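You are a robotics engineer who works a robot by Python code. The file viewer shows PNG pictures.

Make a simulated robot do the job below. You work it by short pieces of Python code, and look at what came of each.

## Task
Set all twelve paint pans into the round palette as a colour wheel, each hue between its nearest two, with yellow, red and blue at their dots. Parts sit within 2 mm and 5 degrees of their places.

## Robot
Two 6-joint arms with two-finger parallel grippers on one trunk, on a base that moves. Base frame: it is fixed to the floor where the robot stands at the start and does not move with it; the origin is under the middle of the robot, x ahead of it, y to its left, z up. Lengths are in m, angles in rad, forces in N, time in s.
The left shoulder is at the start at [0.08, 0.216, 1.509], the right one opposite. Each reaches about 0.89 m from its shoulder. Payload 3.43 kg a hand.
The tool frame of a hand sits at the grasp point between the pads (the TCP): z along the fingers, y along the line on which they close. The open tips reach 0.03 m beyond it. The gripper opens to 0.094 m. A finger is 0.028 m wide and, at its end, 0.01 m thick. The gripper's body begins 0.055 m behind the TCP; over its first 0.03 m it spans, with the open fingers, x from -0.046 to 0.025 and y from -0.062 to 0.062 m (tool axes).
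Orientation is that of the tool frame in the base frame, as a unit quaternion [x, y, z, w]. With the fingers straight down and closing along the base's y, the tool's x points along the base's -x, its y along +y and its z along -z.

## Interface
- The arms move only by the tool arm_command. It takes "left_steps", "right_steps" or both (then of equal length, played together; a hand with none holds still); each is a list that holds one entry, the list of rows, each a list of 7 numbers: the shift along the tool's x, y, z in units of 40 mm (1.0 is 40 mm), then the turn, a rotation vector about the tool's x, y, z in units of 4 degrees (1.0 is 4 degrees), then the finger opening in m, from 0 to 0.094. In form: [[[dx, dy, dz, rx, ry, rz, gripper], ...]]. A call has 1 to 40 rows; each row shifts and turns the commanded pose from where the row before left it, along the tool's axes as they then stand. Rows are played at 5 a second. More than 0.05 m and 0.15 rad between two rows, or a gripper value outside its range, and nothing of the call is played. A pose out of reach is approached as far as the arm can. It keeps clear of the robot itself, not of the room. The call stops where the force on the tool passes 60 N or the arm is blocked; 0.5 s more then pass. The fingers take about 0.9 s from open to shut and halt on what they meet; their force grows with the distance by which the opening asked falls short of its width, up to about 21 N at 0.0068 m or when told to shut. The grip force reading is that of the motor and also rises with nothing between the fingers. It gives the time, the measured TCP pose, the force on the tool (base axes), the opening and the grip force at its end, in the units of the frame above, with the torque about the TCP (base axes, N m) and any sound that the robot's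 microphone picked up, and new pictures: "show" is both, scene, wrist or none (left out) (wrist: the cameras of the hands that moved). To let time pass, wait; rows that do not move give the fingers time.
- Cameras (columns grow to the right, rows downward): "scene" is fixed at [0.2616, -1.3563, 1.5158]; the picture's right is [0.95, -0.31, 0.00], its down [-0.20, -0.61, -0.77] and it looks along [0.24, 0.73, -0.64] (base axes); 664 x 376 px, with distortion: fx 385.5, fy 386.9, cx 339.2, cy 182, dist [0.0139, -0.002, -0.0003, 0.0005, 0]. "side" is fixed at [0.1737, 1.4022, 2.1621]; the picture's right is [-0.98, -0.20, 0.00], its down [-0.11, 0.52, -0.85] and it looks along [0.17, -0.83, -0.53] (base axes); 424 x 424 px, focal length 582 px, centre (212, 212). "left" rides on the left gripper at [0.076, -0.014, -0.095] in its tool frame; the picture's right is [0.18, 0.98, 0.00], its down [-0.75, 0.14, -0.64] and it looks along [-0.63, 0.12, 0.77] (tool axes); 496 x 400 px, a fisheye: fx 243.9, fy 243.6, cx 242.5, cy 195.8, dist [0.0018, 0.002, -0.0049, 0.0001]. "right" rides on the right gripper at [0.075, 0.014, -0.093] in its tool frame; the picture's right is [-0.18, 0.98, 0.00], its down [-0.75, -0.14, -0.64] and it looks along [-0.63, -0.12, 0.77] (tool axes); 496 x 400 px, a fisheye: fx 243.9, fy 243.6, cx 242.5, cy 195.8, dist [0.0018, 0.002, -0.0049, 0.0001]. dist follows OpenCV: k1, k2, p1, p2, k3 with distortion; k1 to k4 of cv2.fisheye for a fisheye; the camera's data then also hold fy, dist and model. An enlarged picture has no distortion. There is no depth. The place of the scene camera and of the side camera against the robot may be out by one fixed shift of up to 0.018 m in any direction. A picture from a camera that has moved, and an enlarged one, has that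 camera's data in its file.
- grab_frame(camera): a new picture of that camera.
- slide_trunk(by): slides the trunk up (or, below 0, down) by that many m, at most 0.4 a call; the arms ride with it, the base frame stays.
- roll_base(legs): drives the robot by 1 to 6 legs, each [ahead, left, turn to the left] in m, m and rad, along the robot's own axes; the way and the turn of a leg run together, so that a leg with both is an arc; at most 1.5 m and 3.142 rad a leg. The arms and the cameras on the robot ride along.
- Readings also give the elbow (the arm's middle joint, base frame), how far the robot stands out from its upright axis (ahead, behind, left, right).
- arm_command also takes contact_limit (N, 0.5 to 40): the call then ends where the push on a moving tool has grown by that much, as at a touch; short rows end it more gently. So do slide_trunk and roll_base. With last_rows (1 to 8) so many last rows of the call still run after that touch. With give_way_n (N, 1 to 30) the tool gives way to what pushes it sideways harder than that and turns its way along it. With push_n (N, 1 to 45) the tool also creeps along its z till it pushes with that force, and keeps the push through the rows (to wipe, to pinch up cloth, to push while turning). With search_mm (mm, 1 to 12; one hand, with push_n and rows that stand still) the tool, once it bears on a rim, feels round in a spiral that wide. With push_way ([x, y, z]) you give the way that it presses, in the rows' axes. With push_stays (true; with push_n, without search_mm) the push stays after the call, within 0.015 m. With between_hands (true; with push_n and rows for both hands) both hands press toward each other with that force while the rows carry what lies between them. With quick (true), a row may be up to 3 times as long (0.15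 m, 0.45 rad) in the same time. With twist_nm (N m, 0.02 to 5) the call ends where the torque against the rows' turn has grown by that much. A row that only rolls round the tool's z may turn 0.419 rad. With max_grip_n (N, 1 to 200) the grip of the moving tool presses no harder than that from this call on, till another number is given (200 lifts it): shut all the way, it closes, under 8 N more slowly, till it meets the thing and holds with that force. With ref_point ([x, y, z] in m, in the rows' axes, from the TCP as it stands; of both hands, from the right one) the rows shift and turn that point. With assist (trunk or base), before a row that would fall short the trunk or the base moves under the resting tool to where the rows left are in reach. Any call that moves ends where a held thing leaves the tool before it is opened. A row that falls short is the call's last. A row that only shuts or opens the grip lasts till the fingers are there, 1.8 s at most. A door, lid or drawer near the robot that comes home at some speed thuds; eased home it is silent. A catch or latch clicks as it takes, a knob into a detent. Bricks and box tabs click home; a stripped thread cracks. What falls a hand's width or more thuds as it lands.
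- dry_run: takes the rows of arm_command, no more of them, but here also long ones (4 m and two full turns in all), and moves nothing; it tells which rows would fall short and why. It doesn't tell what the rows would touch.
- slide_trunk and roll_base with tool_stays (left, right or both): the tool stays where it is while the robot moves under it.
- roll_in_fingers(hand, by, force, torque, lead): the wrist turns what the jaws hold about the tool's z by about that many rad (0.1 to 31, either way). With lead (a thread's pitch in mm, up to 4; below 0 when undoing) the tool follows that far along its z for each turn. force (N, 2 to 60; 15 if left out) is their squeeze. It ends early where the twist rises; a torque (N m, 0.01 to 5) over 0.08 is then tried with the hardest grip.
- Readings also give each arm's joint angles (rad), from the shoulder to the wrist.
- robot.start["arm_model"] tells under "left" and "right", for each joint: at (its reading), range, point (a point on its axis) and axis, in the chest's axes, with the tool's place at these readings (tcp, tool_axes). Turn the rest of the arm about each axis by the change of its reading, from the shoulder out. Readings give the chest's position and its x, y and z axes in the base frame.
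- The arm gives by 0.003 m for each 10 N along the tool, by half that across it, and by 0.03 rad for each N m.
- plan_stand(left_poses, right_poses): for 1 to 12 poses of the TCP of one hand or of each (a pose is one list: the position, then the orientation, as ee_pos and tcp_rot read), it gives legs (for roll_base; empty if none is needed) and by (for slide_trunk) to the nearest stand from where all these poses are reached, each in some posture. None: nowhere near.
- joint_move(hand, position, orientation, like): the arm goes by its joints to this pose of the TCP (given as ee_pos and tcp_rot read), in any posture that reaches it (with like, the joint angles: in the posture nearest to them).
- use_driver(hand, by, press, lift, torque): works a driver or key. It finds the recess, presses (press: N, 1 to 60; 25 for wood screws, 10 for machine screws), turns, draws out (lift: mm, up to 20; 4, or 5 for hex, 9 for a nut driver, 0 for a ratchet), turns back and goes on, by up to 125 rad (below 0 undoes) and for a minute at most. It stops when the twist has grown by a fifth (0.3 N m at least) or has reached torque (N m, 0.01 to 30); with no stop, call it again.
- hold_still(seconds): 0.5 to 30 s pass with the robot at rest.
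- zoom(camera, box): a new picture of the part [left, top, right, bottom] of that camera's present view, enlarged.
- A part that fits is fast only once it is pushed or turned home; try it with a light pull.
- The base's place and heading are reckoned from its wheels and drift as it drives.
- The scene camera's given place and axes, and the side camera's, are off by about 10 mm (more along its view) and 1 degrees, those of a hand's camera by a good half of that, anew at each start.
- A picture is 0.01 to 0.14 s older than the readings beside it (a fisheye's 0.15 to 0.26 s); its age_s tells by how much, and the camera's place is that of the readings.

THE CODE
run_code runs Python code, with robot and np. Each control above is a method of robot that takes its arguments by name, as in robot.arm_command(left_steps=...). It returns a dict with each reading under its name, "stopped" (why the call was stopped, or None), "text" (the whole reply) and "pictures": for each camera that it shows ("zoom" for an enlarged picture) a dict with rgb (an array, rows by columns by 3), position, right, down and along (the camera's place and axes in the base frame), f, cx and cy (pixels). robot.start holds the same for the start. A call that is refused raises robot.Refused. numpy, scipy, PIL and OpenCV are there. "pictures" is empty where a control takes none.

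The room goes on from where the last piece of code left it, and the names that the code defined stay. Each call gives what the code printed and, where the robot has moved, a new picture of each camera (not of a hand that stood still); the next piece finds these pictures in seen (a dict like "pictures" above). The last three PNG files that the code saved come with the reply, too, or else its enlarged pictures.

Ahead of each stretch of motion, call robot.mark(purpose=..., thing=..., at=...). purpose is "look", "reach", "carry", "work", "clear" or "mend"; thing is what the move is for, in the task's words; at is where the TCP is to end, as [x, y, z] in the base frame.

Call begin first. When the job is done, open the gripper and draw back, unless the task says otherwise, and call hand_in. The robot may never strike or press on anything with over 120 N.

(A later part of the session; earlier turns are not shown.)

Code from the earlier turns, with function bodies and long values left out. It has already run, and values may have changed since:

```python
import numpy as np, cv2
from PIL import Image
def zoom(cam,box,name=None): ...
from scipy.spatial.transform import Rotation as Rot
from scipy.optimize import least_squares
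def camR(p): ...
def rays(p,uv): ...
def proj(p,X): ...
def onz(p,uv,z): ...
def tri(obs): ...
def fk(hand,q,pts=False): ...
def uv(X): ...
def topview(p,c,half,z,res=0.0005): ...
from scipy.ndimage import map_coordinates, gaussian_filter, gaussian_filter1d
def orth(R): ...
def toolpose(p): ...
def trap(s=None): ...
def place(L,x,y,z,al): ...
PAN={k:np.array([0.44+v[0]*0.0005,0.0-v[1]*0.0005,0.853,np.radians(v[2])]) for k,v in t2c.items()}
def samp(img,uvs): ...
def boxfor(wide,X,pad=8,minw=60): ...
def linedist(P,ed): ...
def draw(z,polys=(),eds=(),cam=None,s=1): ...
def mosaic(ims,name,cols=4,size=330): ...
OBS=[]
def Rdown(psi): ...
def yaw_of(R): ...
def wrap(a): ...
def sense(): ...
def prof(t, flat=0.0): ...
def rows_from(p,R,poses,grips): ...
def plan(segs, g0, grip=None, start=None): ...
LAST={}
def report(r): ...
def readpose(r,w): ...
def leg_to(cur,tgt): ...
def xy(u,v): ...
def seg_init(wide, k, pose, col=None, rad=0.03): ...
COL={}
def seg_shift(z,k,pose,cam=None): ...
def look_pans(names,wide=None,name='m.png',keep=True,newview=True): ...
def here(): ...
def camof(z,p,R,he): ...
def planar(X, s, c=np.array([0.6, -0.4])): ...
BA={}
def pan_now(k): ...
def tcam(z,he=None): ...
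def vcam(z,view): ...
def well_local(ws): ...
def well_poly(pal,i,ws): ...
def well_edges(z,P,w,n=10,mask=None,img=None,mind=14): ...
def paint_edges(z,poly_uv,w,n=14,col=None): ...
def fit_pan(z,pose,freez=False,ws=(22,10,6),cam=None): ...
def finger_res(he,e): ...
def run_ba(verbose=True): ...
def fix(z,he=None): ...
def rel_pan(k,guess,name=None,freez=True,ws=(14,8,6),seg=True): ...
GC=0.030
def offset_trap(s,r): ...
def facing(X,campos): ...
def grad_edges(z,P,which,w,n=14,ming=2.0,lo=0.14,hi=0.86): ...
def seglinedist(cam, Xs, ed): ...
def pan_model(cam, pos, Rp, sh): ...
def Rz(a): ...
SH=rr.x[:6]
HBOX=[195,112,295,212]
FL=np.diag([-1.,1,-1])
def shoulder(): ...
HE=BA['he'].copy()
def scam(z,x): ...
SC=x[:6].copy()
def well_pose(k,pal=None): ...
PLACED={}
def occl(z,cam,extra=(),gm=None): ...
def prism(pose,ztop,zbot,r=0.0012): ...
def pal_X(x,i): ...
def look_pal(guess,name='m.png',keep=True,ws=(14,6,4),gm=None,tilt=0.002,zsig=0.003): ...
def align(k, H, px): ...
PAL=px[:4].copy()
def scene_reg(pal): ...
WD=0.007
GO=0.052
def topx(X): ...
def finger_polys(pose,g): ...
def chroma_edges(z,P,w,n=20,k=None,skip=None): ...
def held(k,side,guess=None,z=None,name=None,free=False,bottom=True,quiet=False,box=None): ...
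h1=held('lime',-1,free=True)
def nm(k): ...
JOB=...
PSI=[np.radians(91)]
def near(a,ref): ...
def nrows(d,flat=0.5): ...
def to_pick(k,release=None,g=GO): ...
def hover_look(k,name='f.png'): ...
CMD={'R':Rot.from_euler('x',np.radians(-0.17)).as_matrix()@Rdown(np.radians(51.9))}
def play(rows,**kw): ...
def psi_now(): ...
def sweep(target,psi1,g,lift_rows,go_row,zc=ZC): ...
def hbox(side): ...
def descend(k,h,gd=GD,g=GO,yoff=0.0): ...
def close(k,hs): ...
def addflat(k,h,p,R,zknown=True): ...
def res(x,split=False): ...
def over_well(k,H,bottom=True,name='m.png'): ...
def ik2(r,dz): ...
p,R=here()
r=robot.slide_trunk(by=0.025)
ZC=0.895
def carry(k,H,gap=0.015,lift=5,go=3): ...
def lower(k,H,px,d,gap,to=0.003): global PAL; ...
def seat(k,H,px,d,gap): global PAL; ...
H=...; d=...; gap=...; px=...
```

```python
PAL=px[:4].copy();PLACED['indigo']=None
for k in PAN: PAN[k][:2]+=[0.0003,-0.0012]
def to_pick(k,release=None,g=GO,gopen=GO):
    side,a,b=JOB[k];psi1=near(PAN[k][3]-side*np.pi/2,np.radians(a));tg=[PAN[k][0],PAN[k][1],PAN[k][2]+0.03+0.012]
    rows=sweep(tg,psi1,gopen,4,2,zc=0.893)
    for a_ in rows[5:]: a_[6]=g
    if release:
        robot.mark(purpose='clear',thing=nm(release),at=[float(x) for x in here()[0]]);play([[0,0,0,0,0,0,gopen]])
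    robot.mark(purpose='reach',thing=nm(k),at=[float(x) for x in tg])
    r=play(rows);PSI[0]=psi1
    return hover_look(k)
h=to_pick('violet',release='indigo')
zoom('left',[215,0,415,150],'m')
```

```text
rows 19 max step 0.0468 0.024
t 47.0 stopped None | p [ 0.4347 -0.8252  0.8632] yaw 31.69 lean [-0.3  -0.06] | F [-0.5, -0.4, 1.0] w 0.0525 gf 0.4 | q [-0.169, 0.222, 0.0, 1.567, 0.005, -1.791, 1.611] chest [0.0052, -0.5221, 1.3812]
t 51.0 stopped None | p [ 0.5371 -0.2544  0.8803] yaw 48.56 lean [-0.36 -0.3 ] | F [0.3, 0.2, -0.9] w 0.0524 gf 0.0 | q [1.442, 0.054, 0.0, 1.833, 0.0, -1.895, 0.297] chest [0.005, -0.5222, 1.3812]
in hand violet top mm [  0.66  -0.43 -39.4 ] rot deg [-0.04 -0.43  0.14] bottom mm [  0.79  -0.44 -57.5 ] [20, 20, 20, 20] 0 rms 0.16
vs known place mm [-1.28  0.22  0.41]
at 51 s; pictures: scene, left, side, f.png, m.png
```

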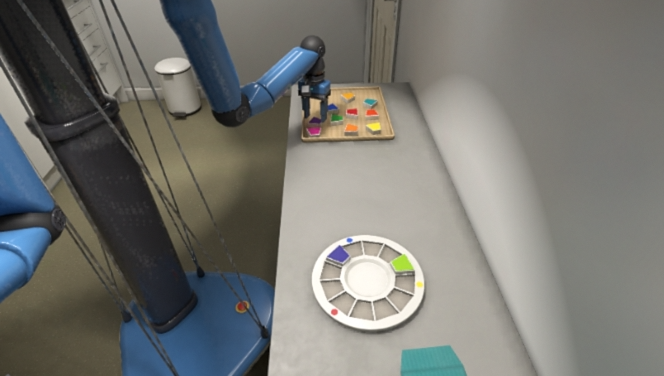

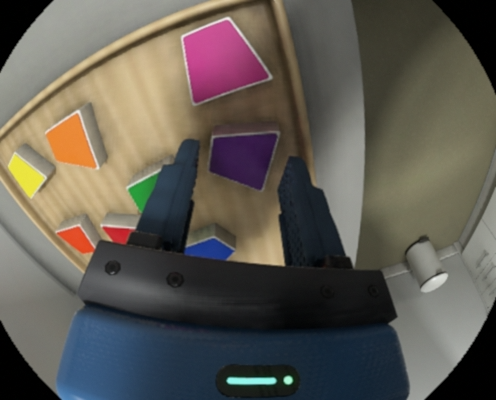

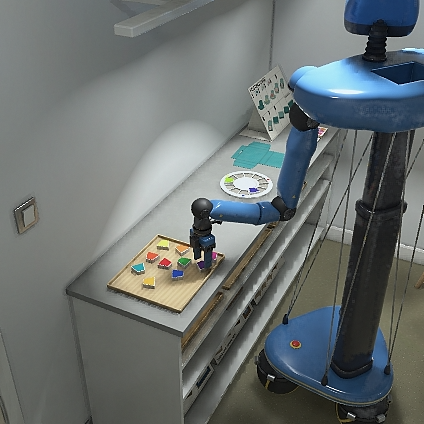

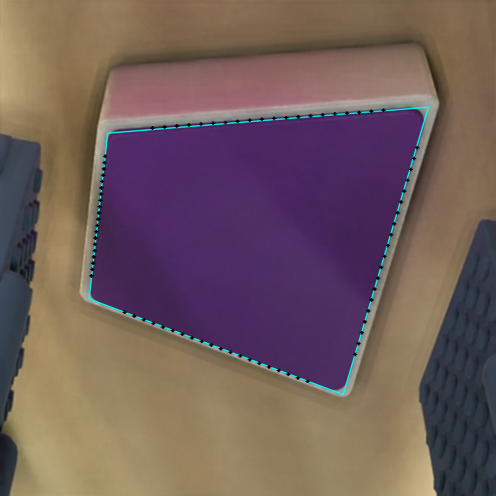

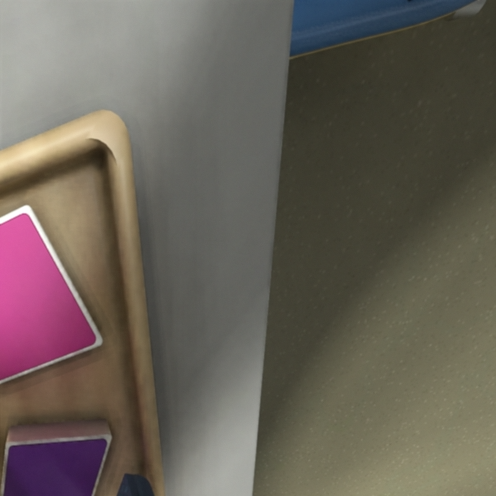

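```python
zm=zoom('left',[165,0,295,115]);cm=fix(zm)
pose,ed,rms=fit_pan(zm,PAN['magenta'],cam=cm,ws=(14,8,6));print(pose,rms,cm['position']);PAN['magenta']=pose
MV=[(cm,pose.copy())]
def panview(cam,pose,dz,half=0.04,res=0.0002):
    n=int(2*half/res);gx,gy=np.meshgrid(np.arange(n),np.arange(n))
    L=np.c_[half-gy.ravel()*res-0.012,half-gx.ravel()*res,np.zeros(n*n)]
    u=proj(cam,place(L,pose[0],pose[1],pose[2]+dz,pose[3])).astype(np.float32).reshape(n,n,2)
    t=cv2.remap(cam['rgb'],u[...,0],u[...,1],cv2.INTER_CUBIC)
    for y in range(0,n,25): t[y,::5]=(0,255,255)
    t[int((half-0.012+0.0202)/res),::2]=(0,0,0)
    return t
obm=[o for o in OBS if o['k']=='magenta'][0];c1=vcam(obm['z'],1);p1=np.array([*BA['magenta'][:2],BA['z'][0],BA['magenta'][2]])
zsm=zoom('scene',[295,112,345,145]);cs=scam(zsm,SC);ps,ed,rms=fit_pan(zsm,pan_now('magenta'),cam=cs,ws=(8,5,4));print(ps,rms)
Image.fromarray(np.vstack([np.hstack([panview(c,q,dz)[150:] for dz in(0,-0.003,-0.006,-0.009)]) for c,q in((cm,pose),(c1,p1),(cs,ps))])).save('m.png')
Image.fromarray(zsm['rgb']).save('f.png')
```

```text
[ 0.5141 -0.3157  0.8404  1.3737] 0.40984220362929974 [ 0.4935 -0.3255  0.9753]
[ 0.515  -0.3152  0.8404  1.3725] 0.23600165452831853
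at 51 s; pictures: m.png, f.png
```

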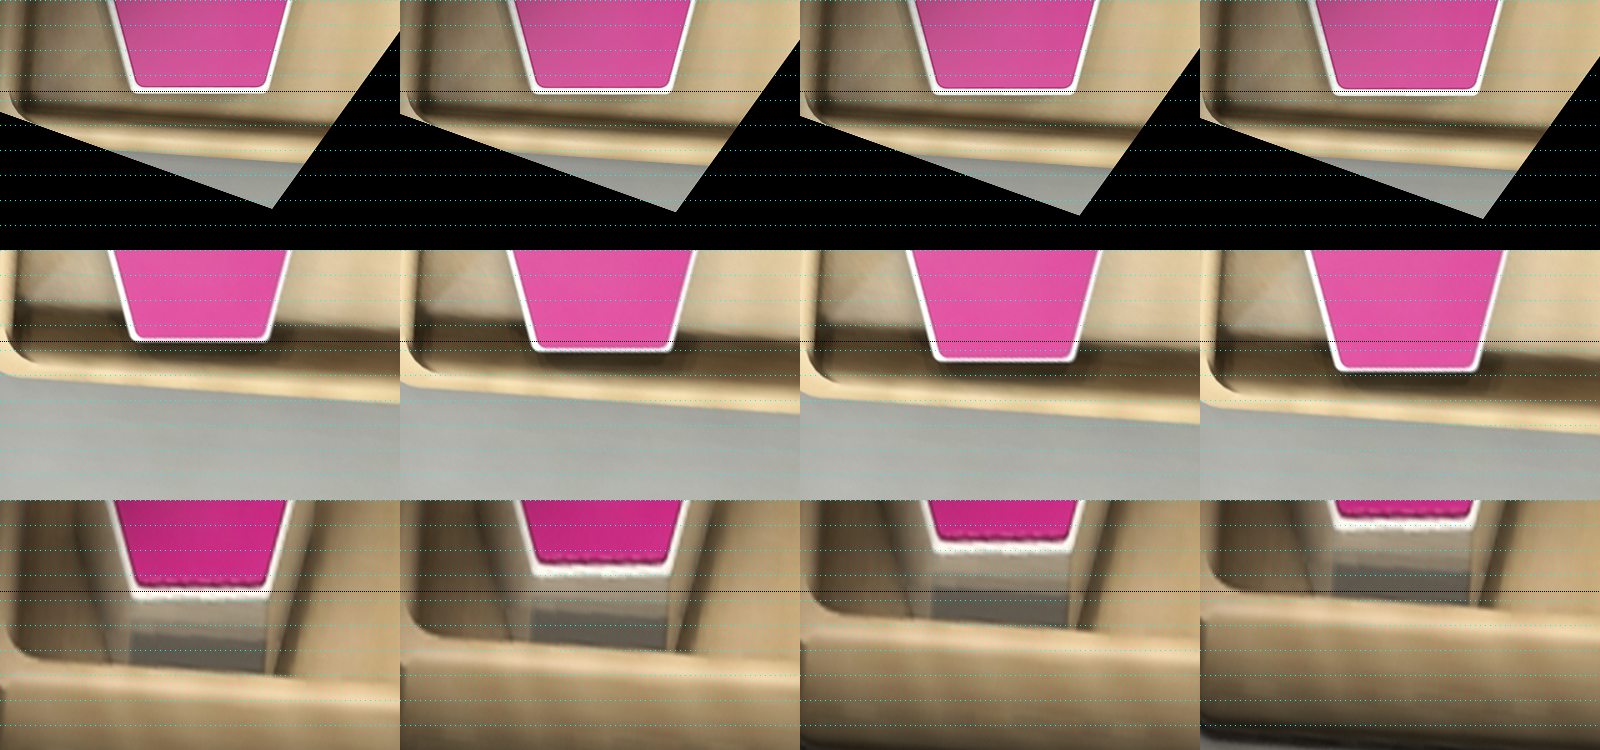

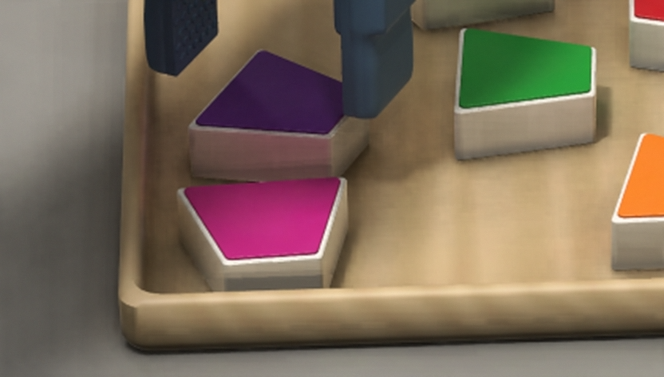

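```python
LEANS=[]
_report=report
def report(r):
    _report(r);LEANS.append(here()[1][:2,2].copy())
LEANS+= [np.radians([-0.24,-0.07]),np.radians([-0.3,-0.06]),np.radians([-0.36,-0.3])]
def retrim():
    # let the tracked command frame follow the measured lean, so that the next sweep takes it out
    l=np.mean(LEANS[-4:],0)*0.7;psi=yaw_of(CMD['R']);psi+=0.3*wrap(yaw_of(here()[1])-psi)
    CMD['R']=Rot.from_rotvec([l[1],-l[0],0]).as_matrix()@Rdown(psi)
GD=0.007
hs=descend('violet',h,gd=GD)
assert LAST['stopped'] is None and np.abs(hs['x'][:2]).max()<0.0025
H=close('violet',hs)
assert 0.0395<LAST['left_grip_width']<0.0412
retrim()
H,px,d,gap=carry('violet',H)
```

```text
rows 6 max step 0.0039 0.002
t 52.5 stopped None | p [ 0.5397 -0.2532  0.8633] yaw 48.55 lean [-0.24 -0.14] | F [-0.2, 0.9, -0.3] w 0.0524 gf 0.1 | q [1.44, 0.052, 0.0, 1.784, 0.0, -1.841, 0.298] chest [0.0052, -0.5219, 1.3812]
in hand violet top mm [ -1.34  -0.34 -23.88] rot deg [-0.08 -0.45  0.09] bottom mm [ -1.2   -0.37 -41.98] [20, 20, 20, 20] 0 rms 0.16
t 53.3 stopped None | p [ 0.5397 -0.2549  0.8628] yaw 49.13 lean [-0.25 -0.16] | F [1.1, -0.2, -0.2] w 0.0399 gf 20.7 | q [1.438, 0.052, 0.0, 1.782, 0.0, -1.841, 0.307] chest [0.0059, -0.5207, 1.3808]
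in hand violet top mm [ -1.46   0.08 -22.5 ] rot deg [-0.13 -0.64 -0.42] bottom mm [ -1.26   0.04 -40.6 ] [20, 20, 10, 20] 0 rms 0.19
rows 21 max step 0.0466 0.016
t 58.0 stopped None | p [ 0.4058 -0.8547  0.8868] yaw 60.96 lean [-0.2   0.03] | F [0.6, 0.0, -0.6] w 0.0399 gf 21.0 | q [-0.258, 0.264, 0.0, 1.583, 0.003, -1.848, 2.213] chest [0.0059, -0.521, 1.3808]
landed off mm [-1.35 -0.81  0.08]
in hand violet top mm [ -1.52  -0.   -22.43] rot deg [ 0.02 -0.44 -0.39] bottom mm [ -1.38   0.01 -40.53] [20, 20, 11, 20] 20 rms 0.18
palette [ 0.4771 -0.8932  0.8306] [91.21 -0.01  0.06] d mm [ 0.71 -0.07 -0.66] sd [0.02 0.01 0.04 0.19] n 350 med 0.21 out 0
off (hand x,y) mm [ 1.88 -1.52] turn 0.64 gap mm 15.82
at 58 s; pictures: scene, left, side, f.png, m.png
```

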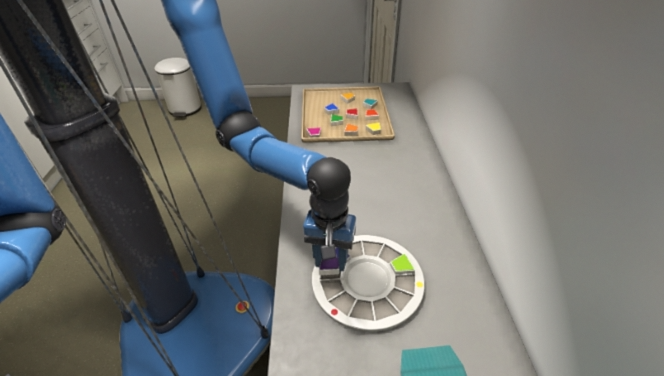

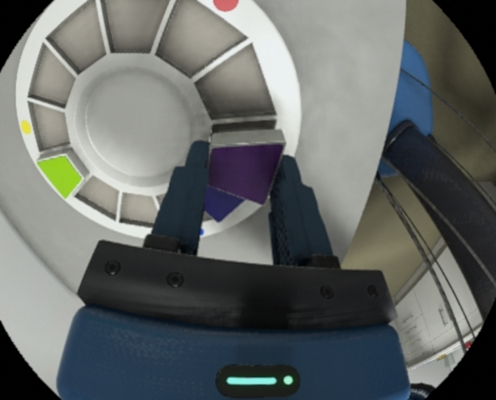

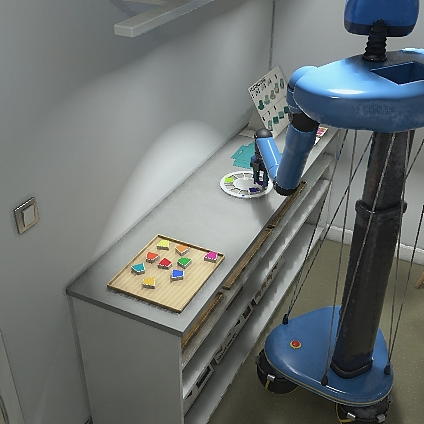

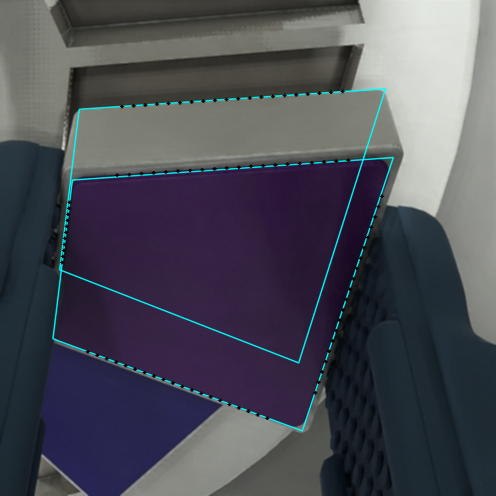

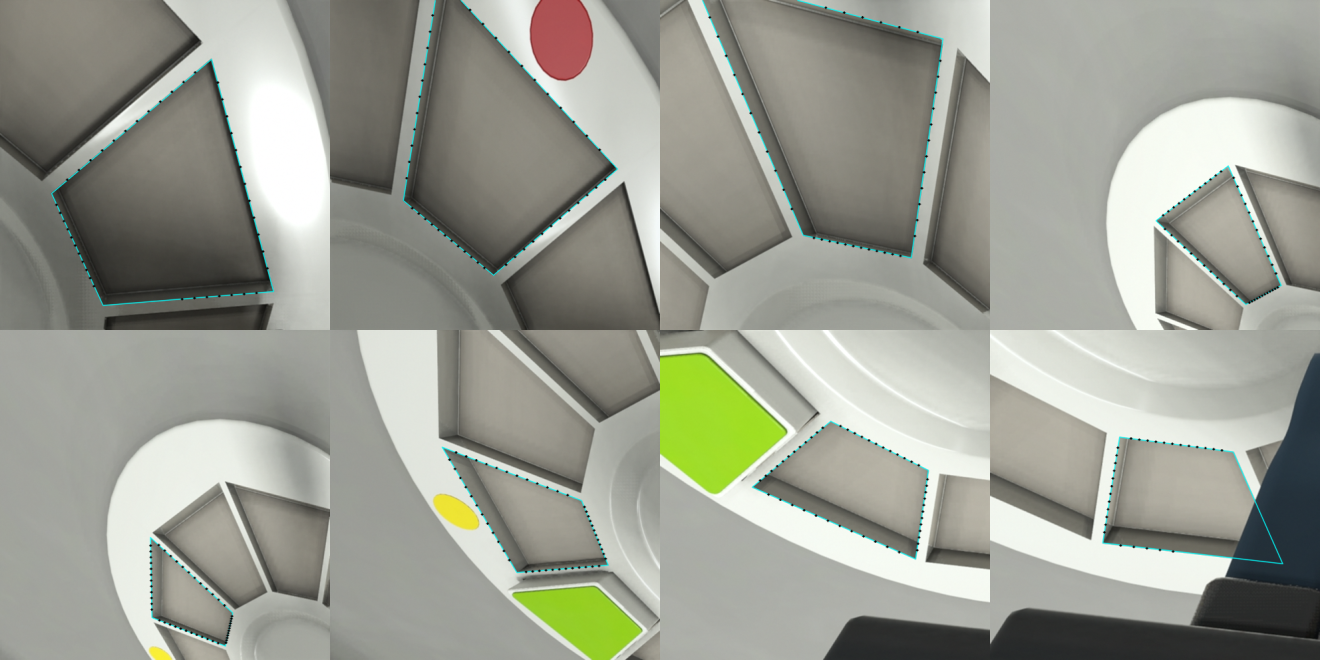

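```python
def seat(k,H,px,d,gap,gain=0.75):
    global PAL
    PAL=px[:4].copy();p,R=here();psi_now();dz=-(gap+WD+0.0013);d=d*gain
    robot.mark(purpose='carry',thing=nm(k),at=[float(x) for x in p+d[:3]+[0,0,dz]])
    r=play(plan([(d,0,2,0),([0,0,dz,0],0,7,0.5)],GC,start=(p,CMD['R'])),contact_limit=5)
    H2=held(k,H['side'],H['x'],box=hbox(H['side']),name='f.png',bottom=False)
    px=look_pal(PAL,name=None,ws=(8,5,4));d,gap=align(k,H2,px)
    return H2,px,d,gap
H,px,d,gap=lower('violet',H,px,d,gap)
if np.hypot(d[0],d[1])<0.0014: H,px,d,gap=seat('violet',H,px,d,gap)
```

```text
rows 4 max step 0.0054 0.007
t 59.0 stopped None | p [ 0.4086 -0.8534  0.8733] yaw 62.11 lean [-0.11 -0.05] | F [0.2, -0.2, 0.2] w 0.0399 gf 21.0 | q [-0.25, 0.26, 0.0, 1.546, 0.003, -1.806, 2.224] chest [0.0058, -0.5209, 1.3808]
in hand violet top mm [ -1.52   0.   -22.43] rot deg [ 0.04 -0.39 -0.33] bottom mm [ -1.39   0.01 -40.53] [20, 20, 10, 20] 20 rms 0.17
palette [ 0.4771 -0.8926  0.8296] [91.26 -0.1  -0.01] d mm [ 0.01  0.62 -0.99] sd [0.02 0.02 0.04 0.2 ] n 329 med 0.21 out 0
off (hand x,y) mm [-0.53  1.12] turn -0.46 gap mm 3.24
rows 7 max step 0.0022 0.003
t 61.4 stopped stopped in row 7 (left hand): the force on the tool changed by as much as was asked; the commanded pose now lies on the row's line, as far along as the tool got | p [ 0.4064 -0.8527  0.8645] yaw 61.52 lean [-0.26 -0.04] | F [1.0, 1.0, 0.6] w 0.0399 gf 21.3 | q [-0.253, 0.257, 0.0, 1.522, 0.003, -1.778, 2.218] chest [0.0057, -0.5206, 1.3808]
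in hand violet top mm [ -1.56  -0.02 -22.32] rot deg [-0.09 -0.48 -0.42] bottom mm [ -1.4   -0.05 -40.42] [20, 20, 10, 20] 0 rms 0.16
palette [ 0.4768 -0.8924  0.8311] [91.25 -0.11  0.  ] d mm [-0.3   0.17  1.56] sd [0.02 0.02 0.04 0.22] n 317 med 0.25 out 0
off (hand x,y) mm [ 0.56 -0.02] turn 0.14 gap mm -7.25
at 61 s; pictures: scene, left, side, f.png
```

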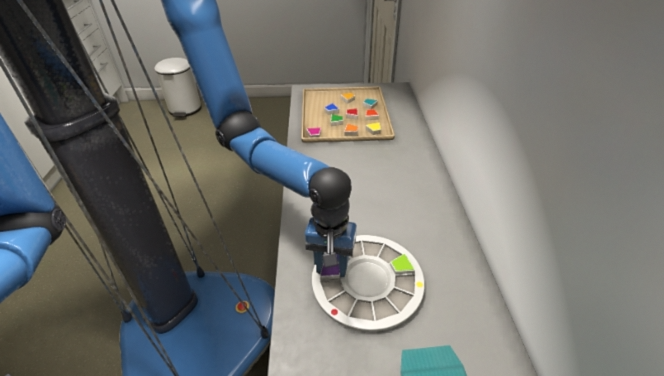

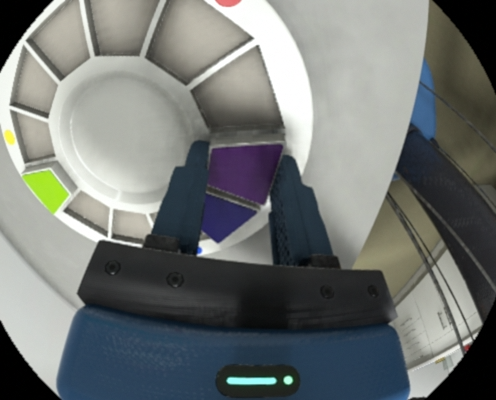

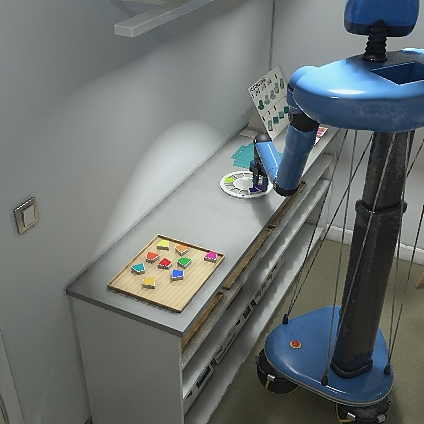

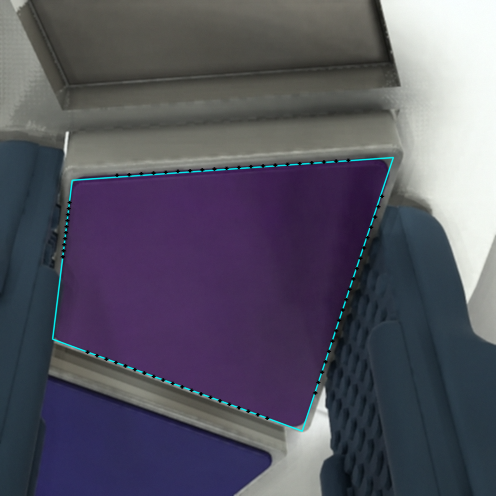

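```python
PAL=px[:4].copy();PLACED['violet']=None
def to_pick(k,release=None,g=GO,gopen=GO,off=0.0):
    side,a,b=JOB[k];psi1=near(PAN[k][3]-side*np.pi/2,np.radians(a))
    tg=[PAN[k][0]+off*np.cos(PAN[k][3]),PAN[k][1]+off*np.sin(PAN[k][3]),PAN[k][2]+0.03+0.012]
    if release:
        robot.mark(purpose='clear',thing=nm(release),at=[float(x) for x in here()[0]]);play([[0,0,0,0,0,0,gopen]])
    retrim();rows=sweep(tg,psi1,gopen,4,2,zc=0.893)
    for a_ in rows[5:]: a_[6]=g
    robot.mark(purpose='reach',thing=nm(k),at=[float(x) for x in tg])
    r=play(rows);PSI[0]=psi1
    return hover_look(k)
h=to_pick('magenta',release='violet',g=0.064,off=0.009)
```

```text
t 62.1 stopped None | p [ 0.4064 -0.853   0.8643] yaw 61.51 lean [-0.26 -0.03] | F [-0.3, -0.1, 0.0] w 0.0521 gf 0.1 | q [-0.253, 0.257, 0.0, 1.522, 0.003, -1.778, 2.218] chest [0.0058, -0.521, 1.3808]
rows 19 max step 0.0449 0.102
Traceback (most recent call last):
  File "code47", line 13, in <module>
    h=to_pick('magenta',release='violet',g=0.064,off=0.009)
  File "code47", line 8, in to_pick
    retrim();rows=sweep(tg,psi1,gopen,4,2,zc=0.893)
                  ~~~~~^^^^^^^^^^^^^^^^^^^^^^^^^^^^
  File "code37", line 15, in sweep
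    assert 'every row is in reach' in t,t
           ^^^^^^^^^^^^^^^^^^^^^^^^^^^^
AssertionError: left hand would fall short: row 13, 14, 15, 16, 17, 18 (row 13: the arm would meet the robot's body; short by 0.019 m and 0.052 rad; another posture of the arm reaches the last pose; with assist the robot looks for a place from which the rows are in reach)
at 62 s; pictures: scene, left, side
```

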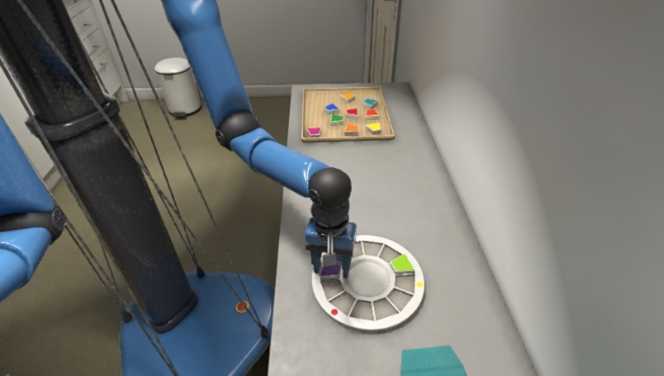

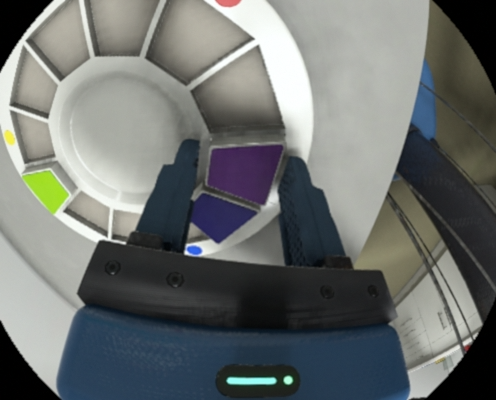

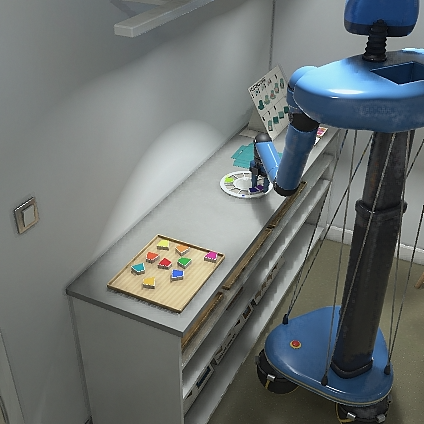

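```python
def sweep(target,psi1,g,lift_rows,go_row,zc=ZC):
    p,R=here();R=CMD['R'];psi=psi_now();D=np.array([target[0]-p[0],target[1]-p[1]]);S=shoulder()[:2]
    nrm=np.array([D[1],-D[0]])/np.linalg.norm(D)
    if nrm@(p[:2]-S)<0: nrm=-nrm
    ss=np.linspace(0,1,60);rmin=min(np.linalg.norm(p[:2]-S),np.linalg.norm(target[:2]-S),0.38)-0.002
    for bow in np.arange(0,0.15,0.01):
        if np.linalg.norm(p[:2]+ss[:,None]*D+(4*bow*ss*(1-ss))[:,None]*nrm-S,axis=1).min()>=rmin: break
    d=[D[0]*1.03,D[1]*1.03,0,psi1-psi];flat=0.55;n=nrows(d,flat)
    while go_row+n+1>39: flat+=0.05;n=nrows(d,flat)
    N=go_row+n+1;lean=Rot.from_matrix(R@Rdown(psi).T).as_rotvec();poses=[]
    for i in range(1,N+1):
        s=float(prof((i-go_row)/n,flat))
        z=p[2]+(zc-p[2])*float(prof(i/lift_rows))+(target[2]-zc)*float(prof((i-(N-5))/5))
        poses.append((np.r_[p[:2]+s*D+4*bow*s*(1-s)*nrm,z],Rot.from_rotvec(lean*(1-i/N)).as_matrix()@Rdown(psi+s*d[3])))
    rows=rows_from(p,R,poses,[g]*N);a=np.array(rows)
    print('rows',N,'bow',round(bow,2),'max step',(np.linalg.norm(a[:,:3],axis=1).max()*0.04).round(4),(np.linalg.norm(a[:,3:6],axis=1).max()*np.radians(4)).round(3))
    t=robot.dry_run(left_steps=[rows])['text']
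    assert 'every row is in reach' in t,t
    return rows
h=to_pick('magenta',g=0.064,off=0.009)
```

```text
rows 19 bow 0.09 max step 0.049 0.102
t 66.4 stopped None | p [ 0.5145 -0.3072  0.886 ] yaw -11.17 lean [ 0.16 -0.06] | F [0.6, 0.0, -0.4] w 0.0641 gf 0.0 | q [1.34, -0.07, 0.0, 1.984, 0.0, -1.915, -0.644] chest [0.0058, -0.5207, 1.3808]
in hand magenta top mm [  3.82  -9.42 -43.49] rot deg [-0.02  0.39 -0.15] bottom mm [  3.69  -9.42 -61.59] [20, 20, 20, 20] 0 rms 0.15
vs known place mm [ 2.51 -1.02  0.97]
at 66 s; pictures: scene, left, side, f.png
```

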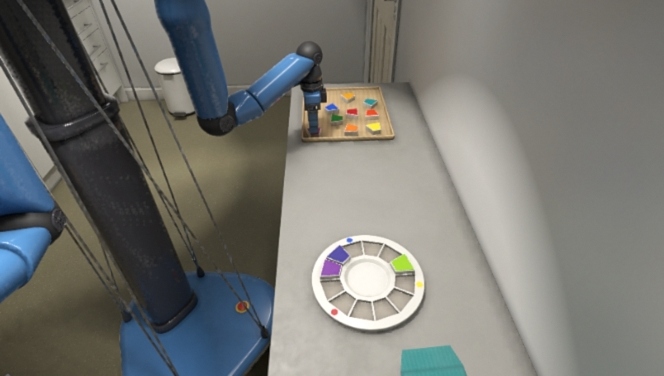

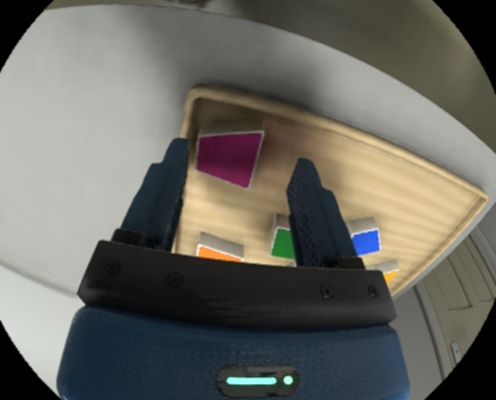

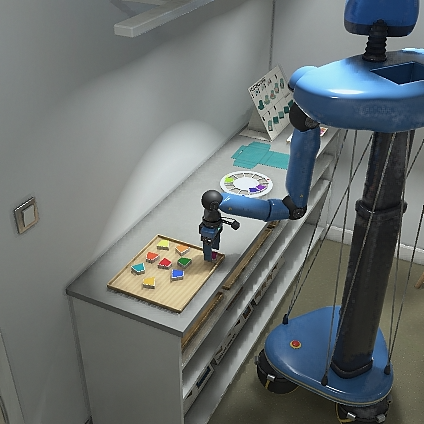

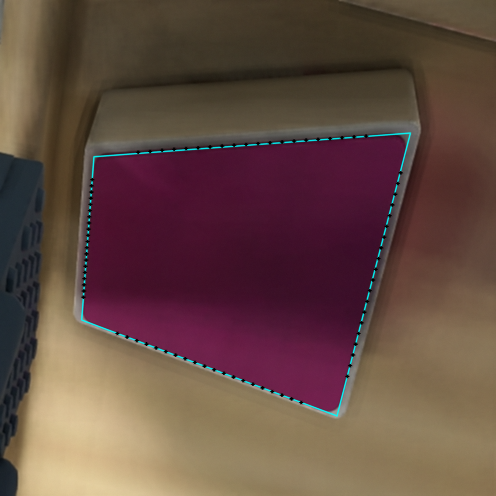

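```python
def descend(k,h,gd=GD,g=GO,yoff=0.0,lim=6):
    p,R=here();psi=psi_now();d=R@FL@(h['x'][:3]+[0,yoff,0.03-gd])
    assert np.hypot(d[0],d[1])<0.012 and min(h['cnt'])>=8 and h['rms']<1,('check',d)
    lat=np.hypot(d[0],d[1])>0.003
    rows=plan([([d[0]*0.85,d[1]*0.85,0,h['x'][5]],0,3,0),([0,0,d[2],0],1 if lat else 0,6,0.4)],g,start=(p,CMD['R']))
    robot.mark(purpose='reach',thing=nm(k),at=[float(x) for x in p+d])
    r=play(rows,contact_limit=lim)
    b=np.array(hbox(JOB[k][0]))-int(yoff*1800)*np.array([1,0,1,0])
    return held(k,JOB[k][0],np.array([0,-yoff,gd-0.03,0,0,0]),free=True,box=[int(x) for x in b],name='f.png')
hs=descend('magenta',h,gd=0.0036,g=0.064,yoff=0.009,lim=4)
zoom('scene',[295,108,345,145],'m')
```

```text
rows 7 max step 0.0041 0.002
t 68.6 stopped stopped in row 7 (left hand): the force on the tool changed by as much as was asked; the commanded pose now lies on the row's line, as far along as the tool got | p [ 0.5178 -0.3067  0.8673] yaw -11.2 lean [-0.07 -0.02] | F [0.3, -0.1, 0.3] w 0.0641 gf 0.0 | q [1.335, -0.072, 0.0, 1.932, 0.0, -1.861, -0.639] chest [0.0057, -0.5207, 1.3808]
in hand magenta top mm [  0.02  -9.77 -27.12] rot deg [-0.02  0.15 -0.15] bottom mm [ -0.02  -9.78 -45.22] [20, 20, 20, 20] 0 rms 0.15
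at 69 s; pictures: scene, left, side, f.png, m.png
```

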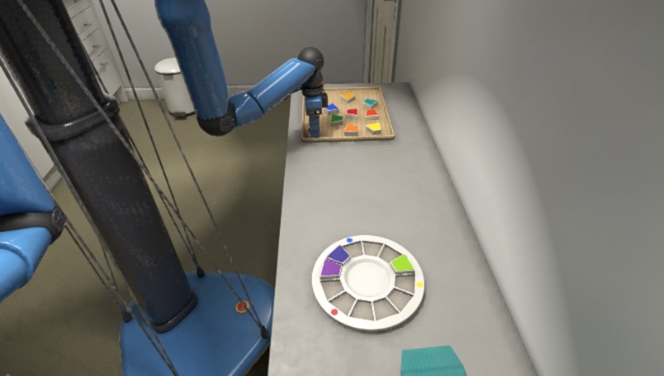

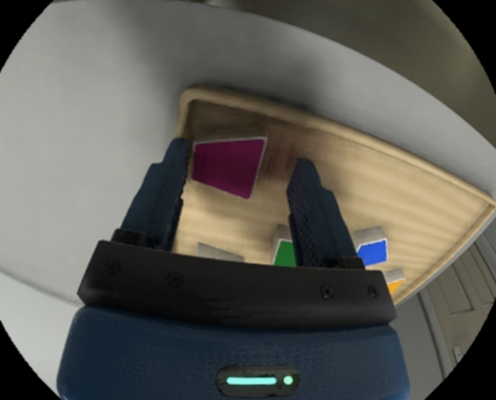

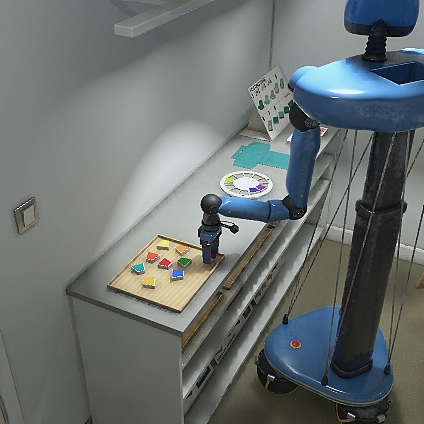

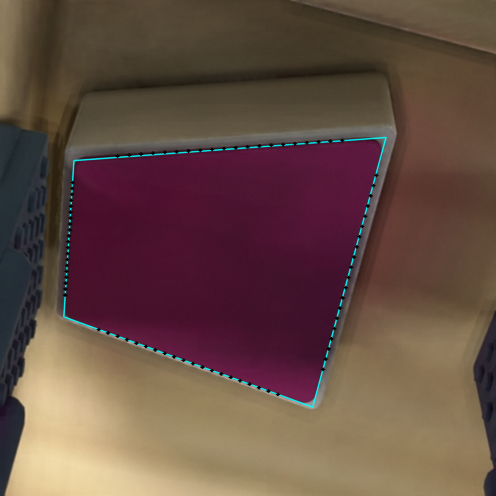

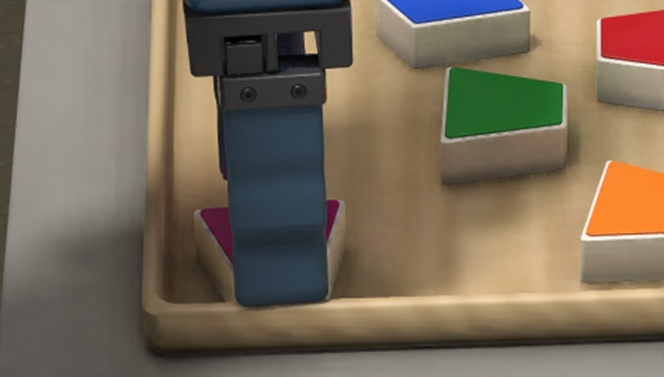

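```python
robot.mark(purpose='reach',thing=nm('magenta'),at=[float(x) for x in here()[0]])
r=play([[0,0,0,0,0,0,0.045]])
hs=held('magenta',1,np.array([0,-0.002,-0.027,0,0,0]),free=True,box=[190,108,300,218],name='f.png')
zoom('scene',[295,108,345,145],'m')
```

```text
t 69.3 stopped None | p [ 0.5179 -0.3069  0.867 ] yaw -11.2 lean [-0.09 -0.02] | F [0.3, -0.6, 1.0] w 0.0455 gf 0.2 | q [1.335, -0.072, 0.0, 1.932, 0.0, -1.861, -0.639] chest [0.0058, -0.5208, 1.3808]
in hand magenta top mm [ -2.26  -3.1  -23.04] rot deg [0.94 3.66 0.51] bottom mm [ -3.41  -2.8  -41.1 ] [20, 20, 20, 20] 0 rms 0.6
at 69 s; pictures: scene, left, side, f.png, m.png
```

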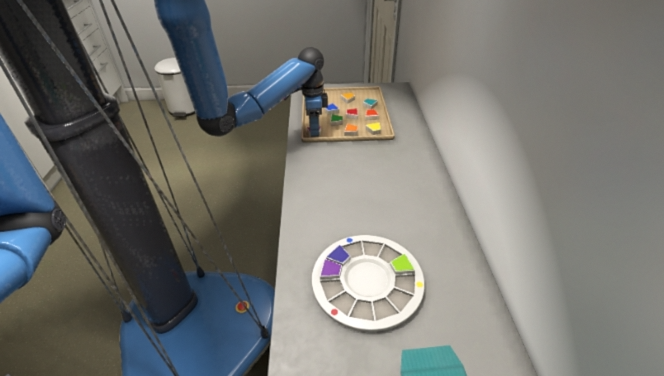

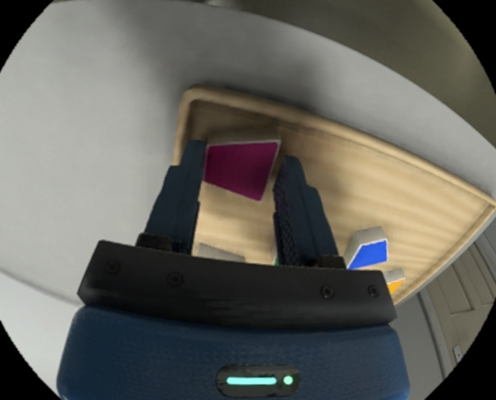

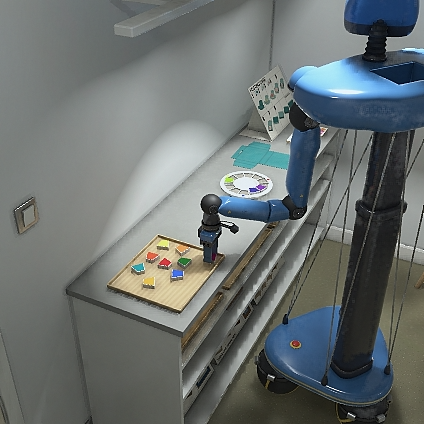

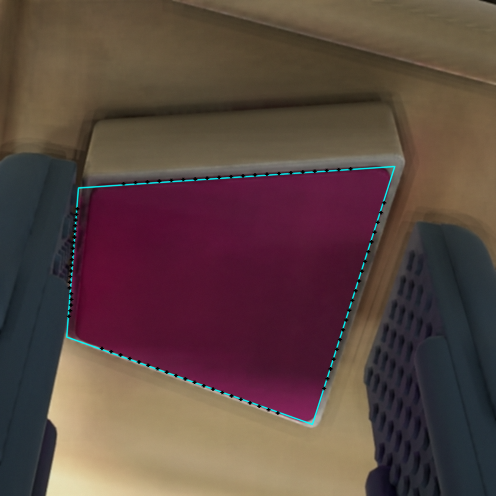

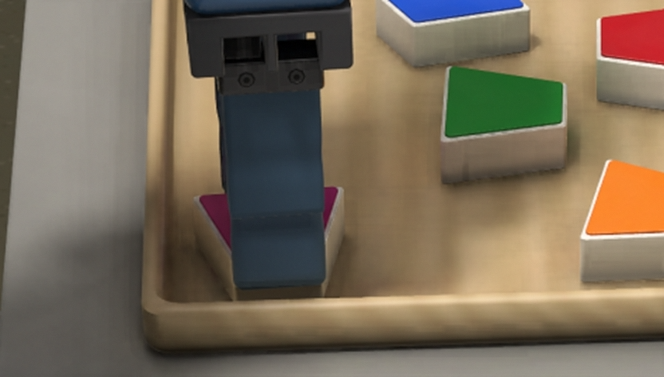

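```python
def chroma_edges(z,P,w,n=20,k=None,skip=None):
    img=gaussian_filter(z['rgb'].astype(float),(0.7,0.7,0));Hh,W=img.shape[:2];c=P.mean(0);out=[];t=np.arange(-w-5,w+6,0.25)
    ref=COL[k]-COL[k].mean();ref/=np.linalg.norm(ref)
    for e in range(4):
        a,b=P[e],P[(e+1)%4];d=(b-a)/np.linalg.norm(b-a);nn=np.array([d[1],-d[0]])
        if nn@(a-c)<0: nn=-nn
        for f in np.linspace(0.14,0.86,n):
            p0=a+(b-a)*f;uvs=p0+t[:,None]*nn
            if skip is not None and skip(p0,e): continue
            if uvs.min()<3 or uvs[:,0].max()>W-4 or uvs[:,1].max()>Hh-4: continue
            pr=np.mean([samp(img,uvs+s*d) for s in(-2,0,2)],0);ch=pr-pr.mean(1,keepdims=True);s=ch@ref
            s0=np.median(s[:8])
            if s0<10 or s0<0.8*np.linalg.norm(np.median(ch[:8],0)): continue
            sat=s/pr.mean(1);dr=(sat[:-20]-sat[20:])/np.median(sat[:8])   # fall of saturation over 5 px
            i=np.argmax(dr>0.33)
            if dr[i]<=0.33: continue
            i=i+np.argmax(dr[i:i+16])+10
            hi=np.median(s[max(0,i-20):max(1,i-9)]);lo=s[i:i+14].min()
            if hi-lo<0.25*s0: continue
            m=(lo+hi)/2;j=i+np.argmin(s[i:i+14])
            while j>0 and s[j]<m: j-=1
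            out.append((e,*(p0+(t[j]+0.25*(s[j]-m)/(s[j]-s[j+1]))*nn)))
    return np.array(out).reshape(-1,3)
_=held('lime',-1,z=h1['z'],free=True);_=held('violet',1,H['x'],z=H['z'],bottom=False)
hs=held('magenta',1,np.array([0,-0.002,-0.027,0,0,0]),z=hs['z'],free=True,name='f.png')
assert abs(hs['x'][2]+0.027)<0.001
p,R=here();dz=hs['x'][2]+0.03-0.0075
robot.mark(purpose='reach',thing=nm('magenta'),at=[float(p[0]),float(p[1]),float(p[2]+dz)])
r=play(plan([([0,0,dz,0],0,3,0.3)],0.045,start=(p,CMD['R'])),contact_limit=6)
hs=held('magenta',1,np.array([0,-0.002,-0.023,0,0,0]),free=True,box=[190,108,300,218],name='f.png')
if r['stopped'] is None: H=close('magenta',hs)
```

```text
in hand lime top mm [  0.11  -0.05 -21.53] rot deg [-0.   -0.11 -0.31] bottom mm [  0.14  -0.05 -39.63] [20, 20, 20, 20] 0 rms 0.1
in hand violet top mm [ -1.62  -0.04 -22.22] rot deg [-0.06 -0.39 -0.39] bottom mm [ -1.49  -0.06 -40.32] [20, 20, 10, 20] 0 rms 0.14
in hand magenta top mm [ -0.13  -2.12 -26.5 ] rot deg [-0.01  0.51 -0.4 ] bottom mm [ -0.29  -2.12 -44.6 ] [20, 20, 20, 20] 0 rms 2.57
rows 3 max step 0.0021 0.0
t 70.3 stopped None | p [ 0.5177 -0.3072  0.8623] yaw -11.07 lean [-0.    0.07] | F [-0.1, -0.3, -0.9] w 0.0455 gf 0.2 | q [1.333, -0.073, 0.0, 1.92, 0.0, -1.847, -0.639] chest [0.0058, -0.5208, 1.3808]
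in hand magenta top mm [ -0.12  -1.89 -23.02] rot deg [-0.04  0.4  -0.47] bottom mm [ -0.25  -1.9  -41.12] [20, 20, 18, 20] 0 rms 1.46
t 71.0 stopped None | p [ 0.5177 -0.3072  0.8646] yaw -11.28 lean [ 0.02 -0.03] | F [-0.9, -0.2, -0.5] w 0.0402 gf 21.0 | q [1.333, -0.073, 0.0, 1.922, 0.0, -1.848, -0.639] chest [0.0058, -0.5207, 1.3808]
in hand magenta top mm [ -0.05  -0.12 -22.71] rot deg [ 0.02  0.38 -0.3 ] bottom mm [ -0.17  -0.11 -40.81] [20, 20, 9, 20] 0 rms 1.01
at 71 s; pictures: scene, left, side, f.png, m.png
```

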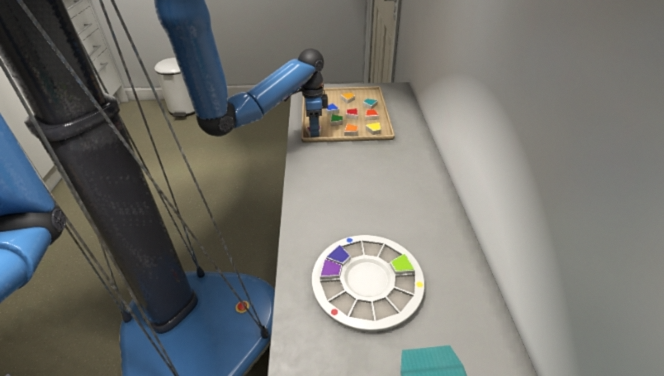

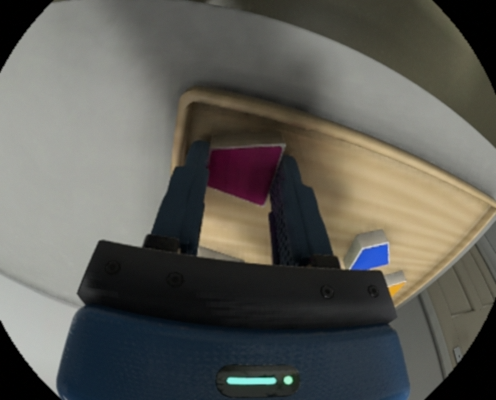

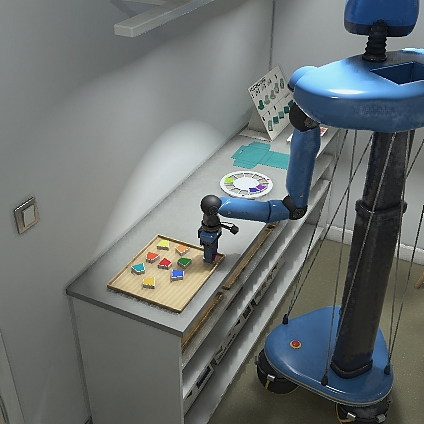

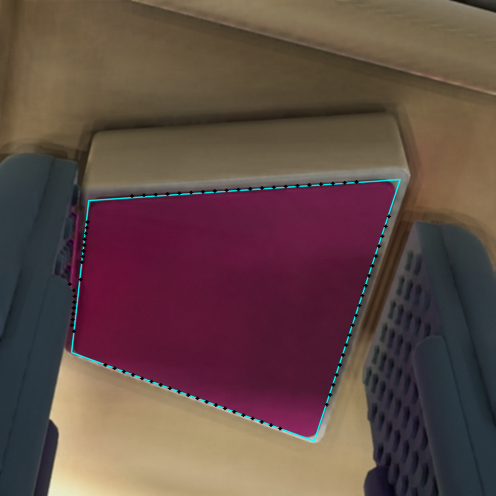

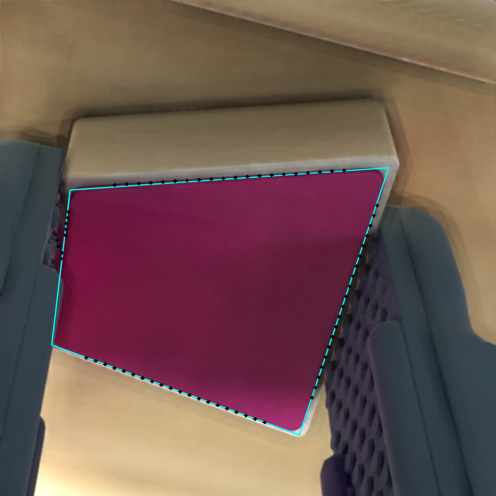

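```python
def held(k,side,guess=None,z=None,name=None,free=False,bottom=True,quiet=False,box=None):
    z=zoom('left',HBOX if box is None else box) if z is None else z
    cam=camof(z,np.zeros(3),FL,HE);al=side*np.pi/2
    x=np.array([0,0,-0.0222,0,0,0.]) if guess is None else guess.copy()
    x0=np.r_[x[:3],0,0,0];x0[1]=x0[1] if free else 0
    sg=np.array([0.004,0.004,0.003,0.003,0.003,0.05]) if free else np.array([0.004,0.0002,0.001,0.003,0.008,0.006])
    mod=lambda x:pan_model(cam,x[:3],Rot.from_rotvec(x[3:]).as_matrix()@Rz(al),SH)
    skip=None if free else (lambda q,e:e in(0,2) and q[0]<200 and q[1]>262)
    for it,w in enumerate((26 if free else 18,10,6,5)):
        E,bot,f=mod(x);ed=chroma_edges(z,proj(cam,E[:,0]),w,k=k,skip=skip)
        be=grad_edges(z,proj(cam,bot),[e for e in(1,3) if f[e]>0.15],6,n=20) if it>=2 and bottom and not free else np.zeros((0,3))
        def res(x):
            E,bot,f=mod(x)
            return np.r_[seglinedist(cam,E,ed)/0.8,linedist(proj(cam,bot),be)/0.8,(x-x0)/sg]
        x=least_squares(res,x,loss='soft_l1',x_scale=sg).x
    for thr in(2.0,1.0):
        e=res(x)[:-6]*0.8;ok=np.abs(e)<thr;be=be[ok[len(ed):]];ed=ed[ok[:len(ed)]]
        x=least_squares(res,x,loss='soft_l1',x_scale=sg).x
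    E,bot,f=mod(x);e=res(x)[:-6]*0.8;Rp=Rot.from_rotvec(x[3:]).as_matrix();b=x[:3]-SH[5]*Rp[:,2]
    cnt=[int((ed[:,0]==i).sum()) for i in range(4)];rms=np.sqrt(np.mean(e**2)) if len(ed)>35 else 9
    if not quiet: print('in hand',k,'top mm',(x[:3]*1000).round(2),'rot deg',np.degrees(x[3:]).round(2),'bottom mm',(b*1000).round(2),cnt,len(be),'rms',round(rms,2))
    im=draw(z,[E[:,0]]+([bot] if len(be) else []),[ed,be],cam=cam)
    if name: Image.fromarray(im).save(name)
    return dict(x=x,b=b,im=im,side=side,rms=rms,cnt=cnt,z=z)
H=held('magenta',1,H['x'],z=H['z'],bottom=False)
retrim();H,px,d,gap=carry('magenta',H)
```

```text
in hand magenta top mm [  0.02  -0.08 -22.82] rot deg [ 0.    0.27 -0.31] bottom mm [ -0.06  -0.08 -40.92] [20, 20, 7, 20] 0 rms 0.19
rows 21 bow 0.1 max step 0.0494 0.136
t 75.4 stopped None | p [ 0.3977 -0.896   0.8847] yaw -268.91 lean [0.2  0.06] | F [-0.3, 0.1, -0.8] w 0.0402 gf 20.8 | q [-0.312, 0.36, 0.0, 1.435, -0.003, -1.792, 2.791] chest [0.006, -0.5207, 1.3808]
landed off mm [ 0.39 -1.3  -2.98]
in hand magenta top mm [  0.24  -0.04 -23.06] rot deg [ 0.12 -0.09 -0.32] bottom mm [  0.27   0.   -41.16] [20, 20, 9, 20] 20 rms 0.18
palette [ 0.4761 -0.8934  0.83  ] [91.15 -0.15  0.09] d mm [-0.68 -0.92 -1.17] sd [0.02 0.02 0.04 0.2 ] n 324 med 0.24 out 0
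off (hand x,y) mm [0.23 1.12] turn 0.39 gap mm 12.95
at 75 s; pictures: scene, left, side, f.png, m.png
```

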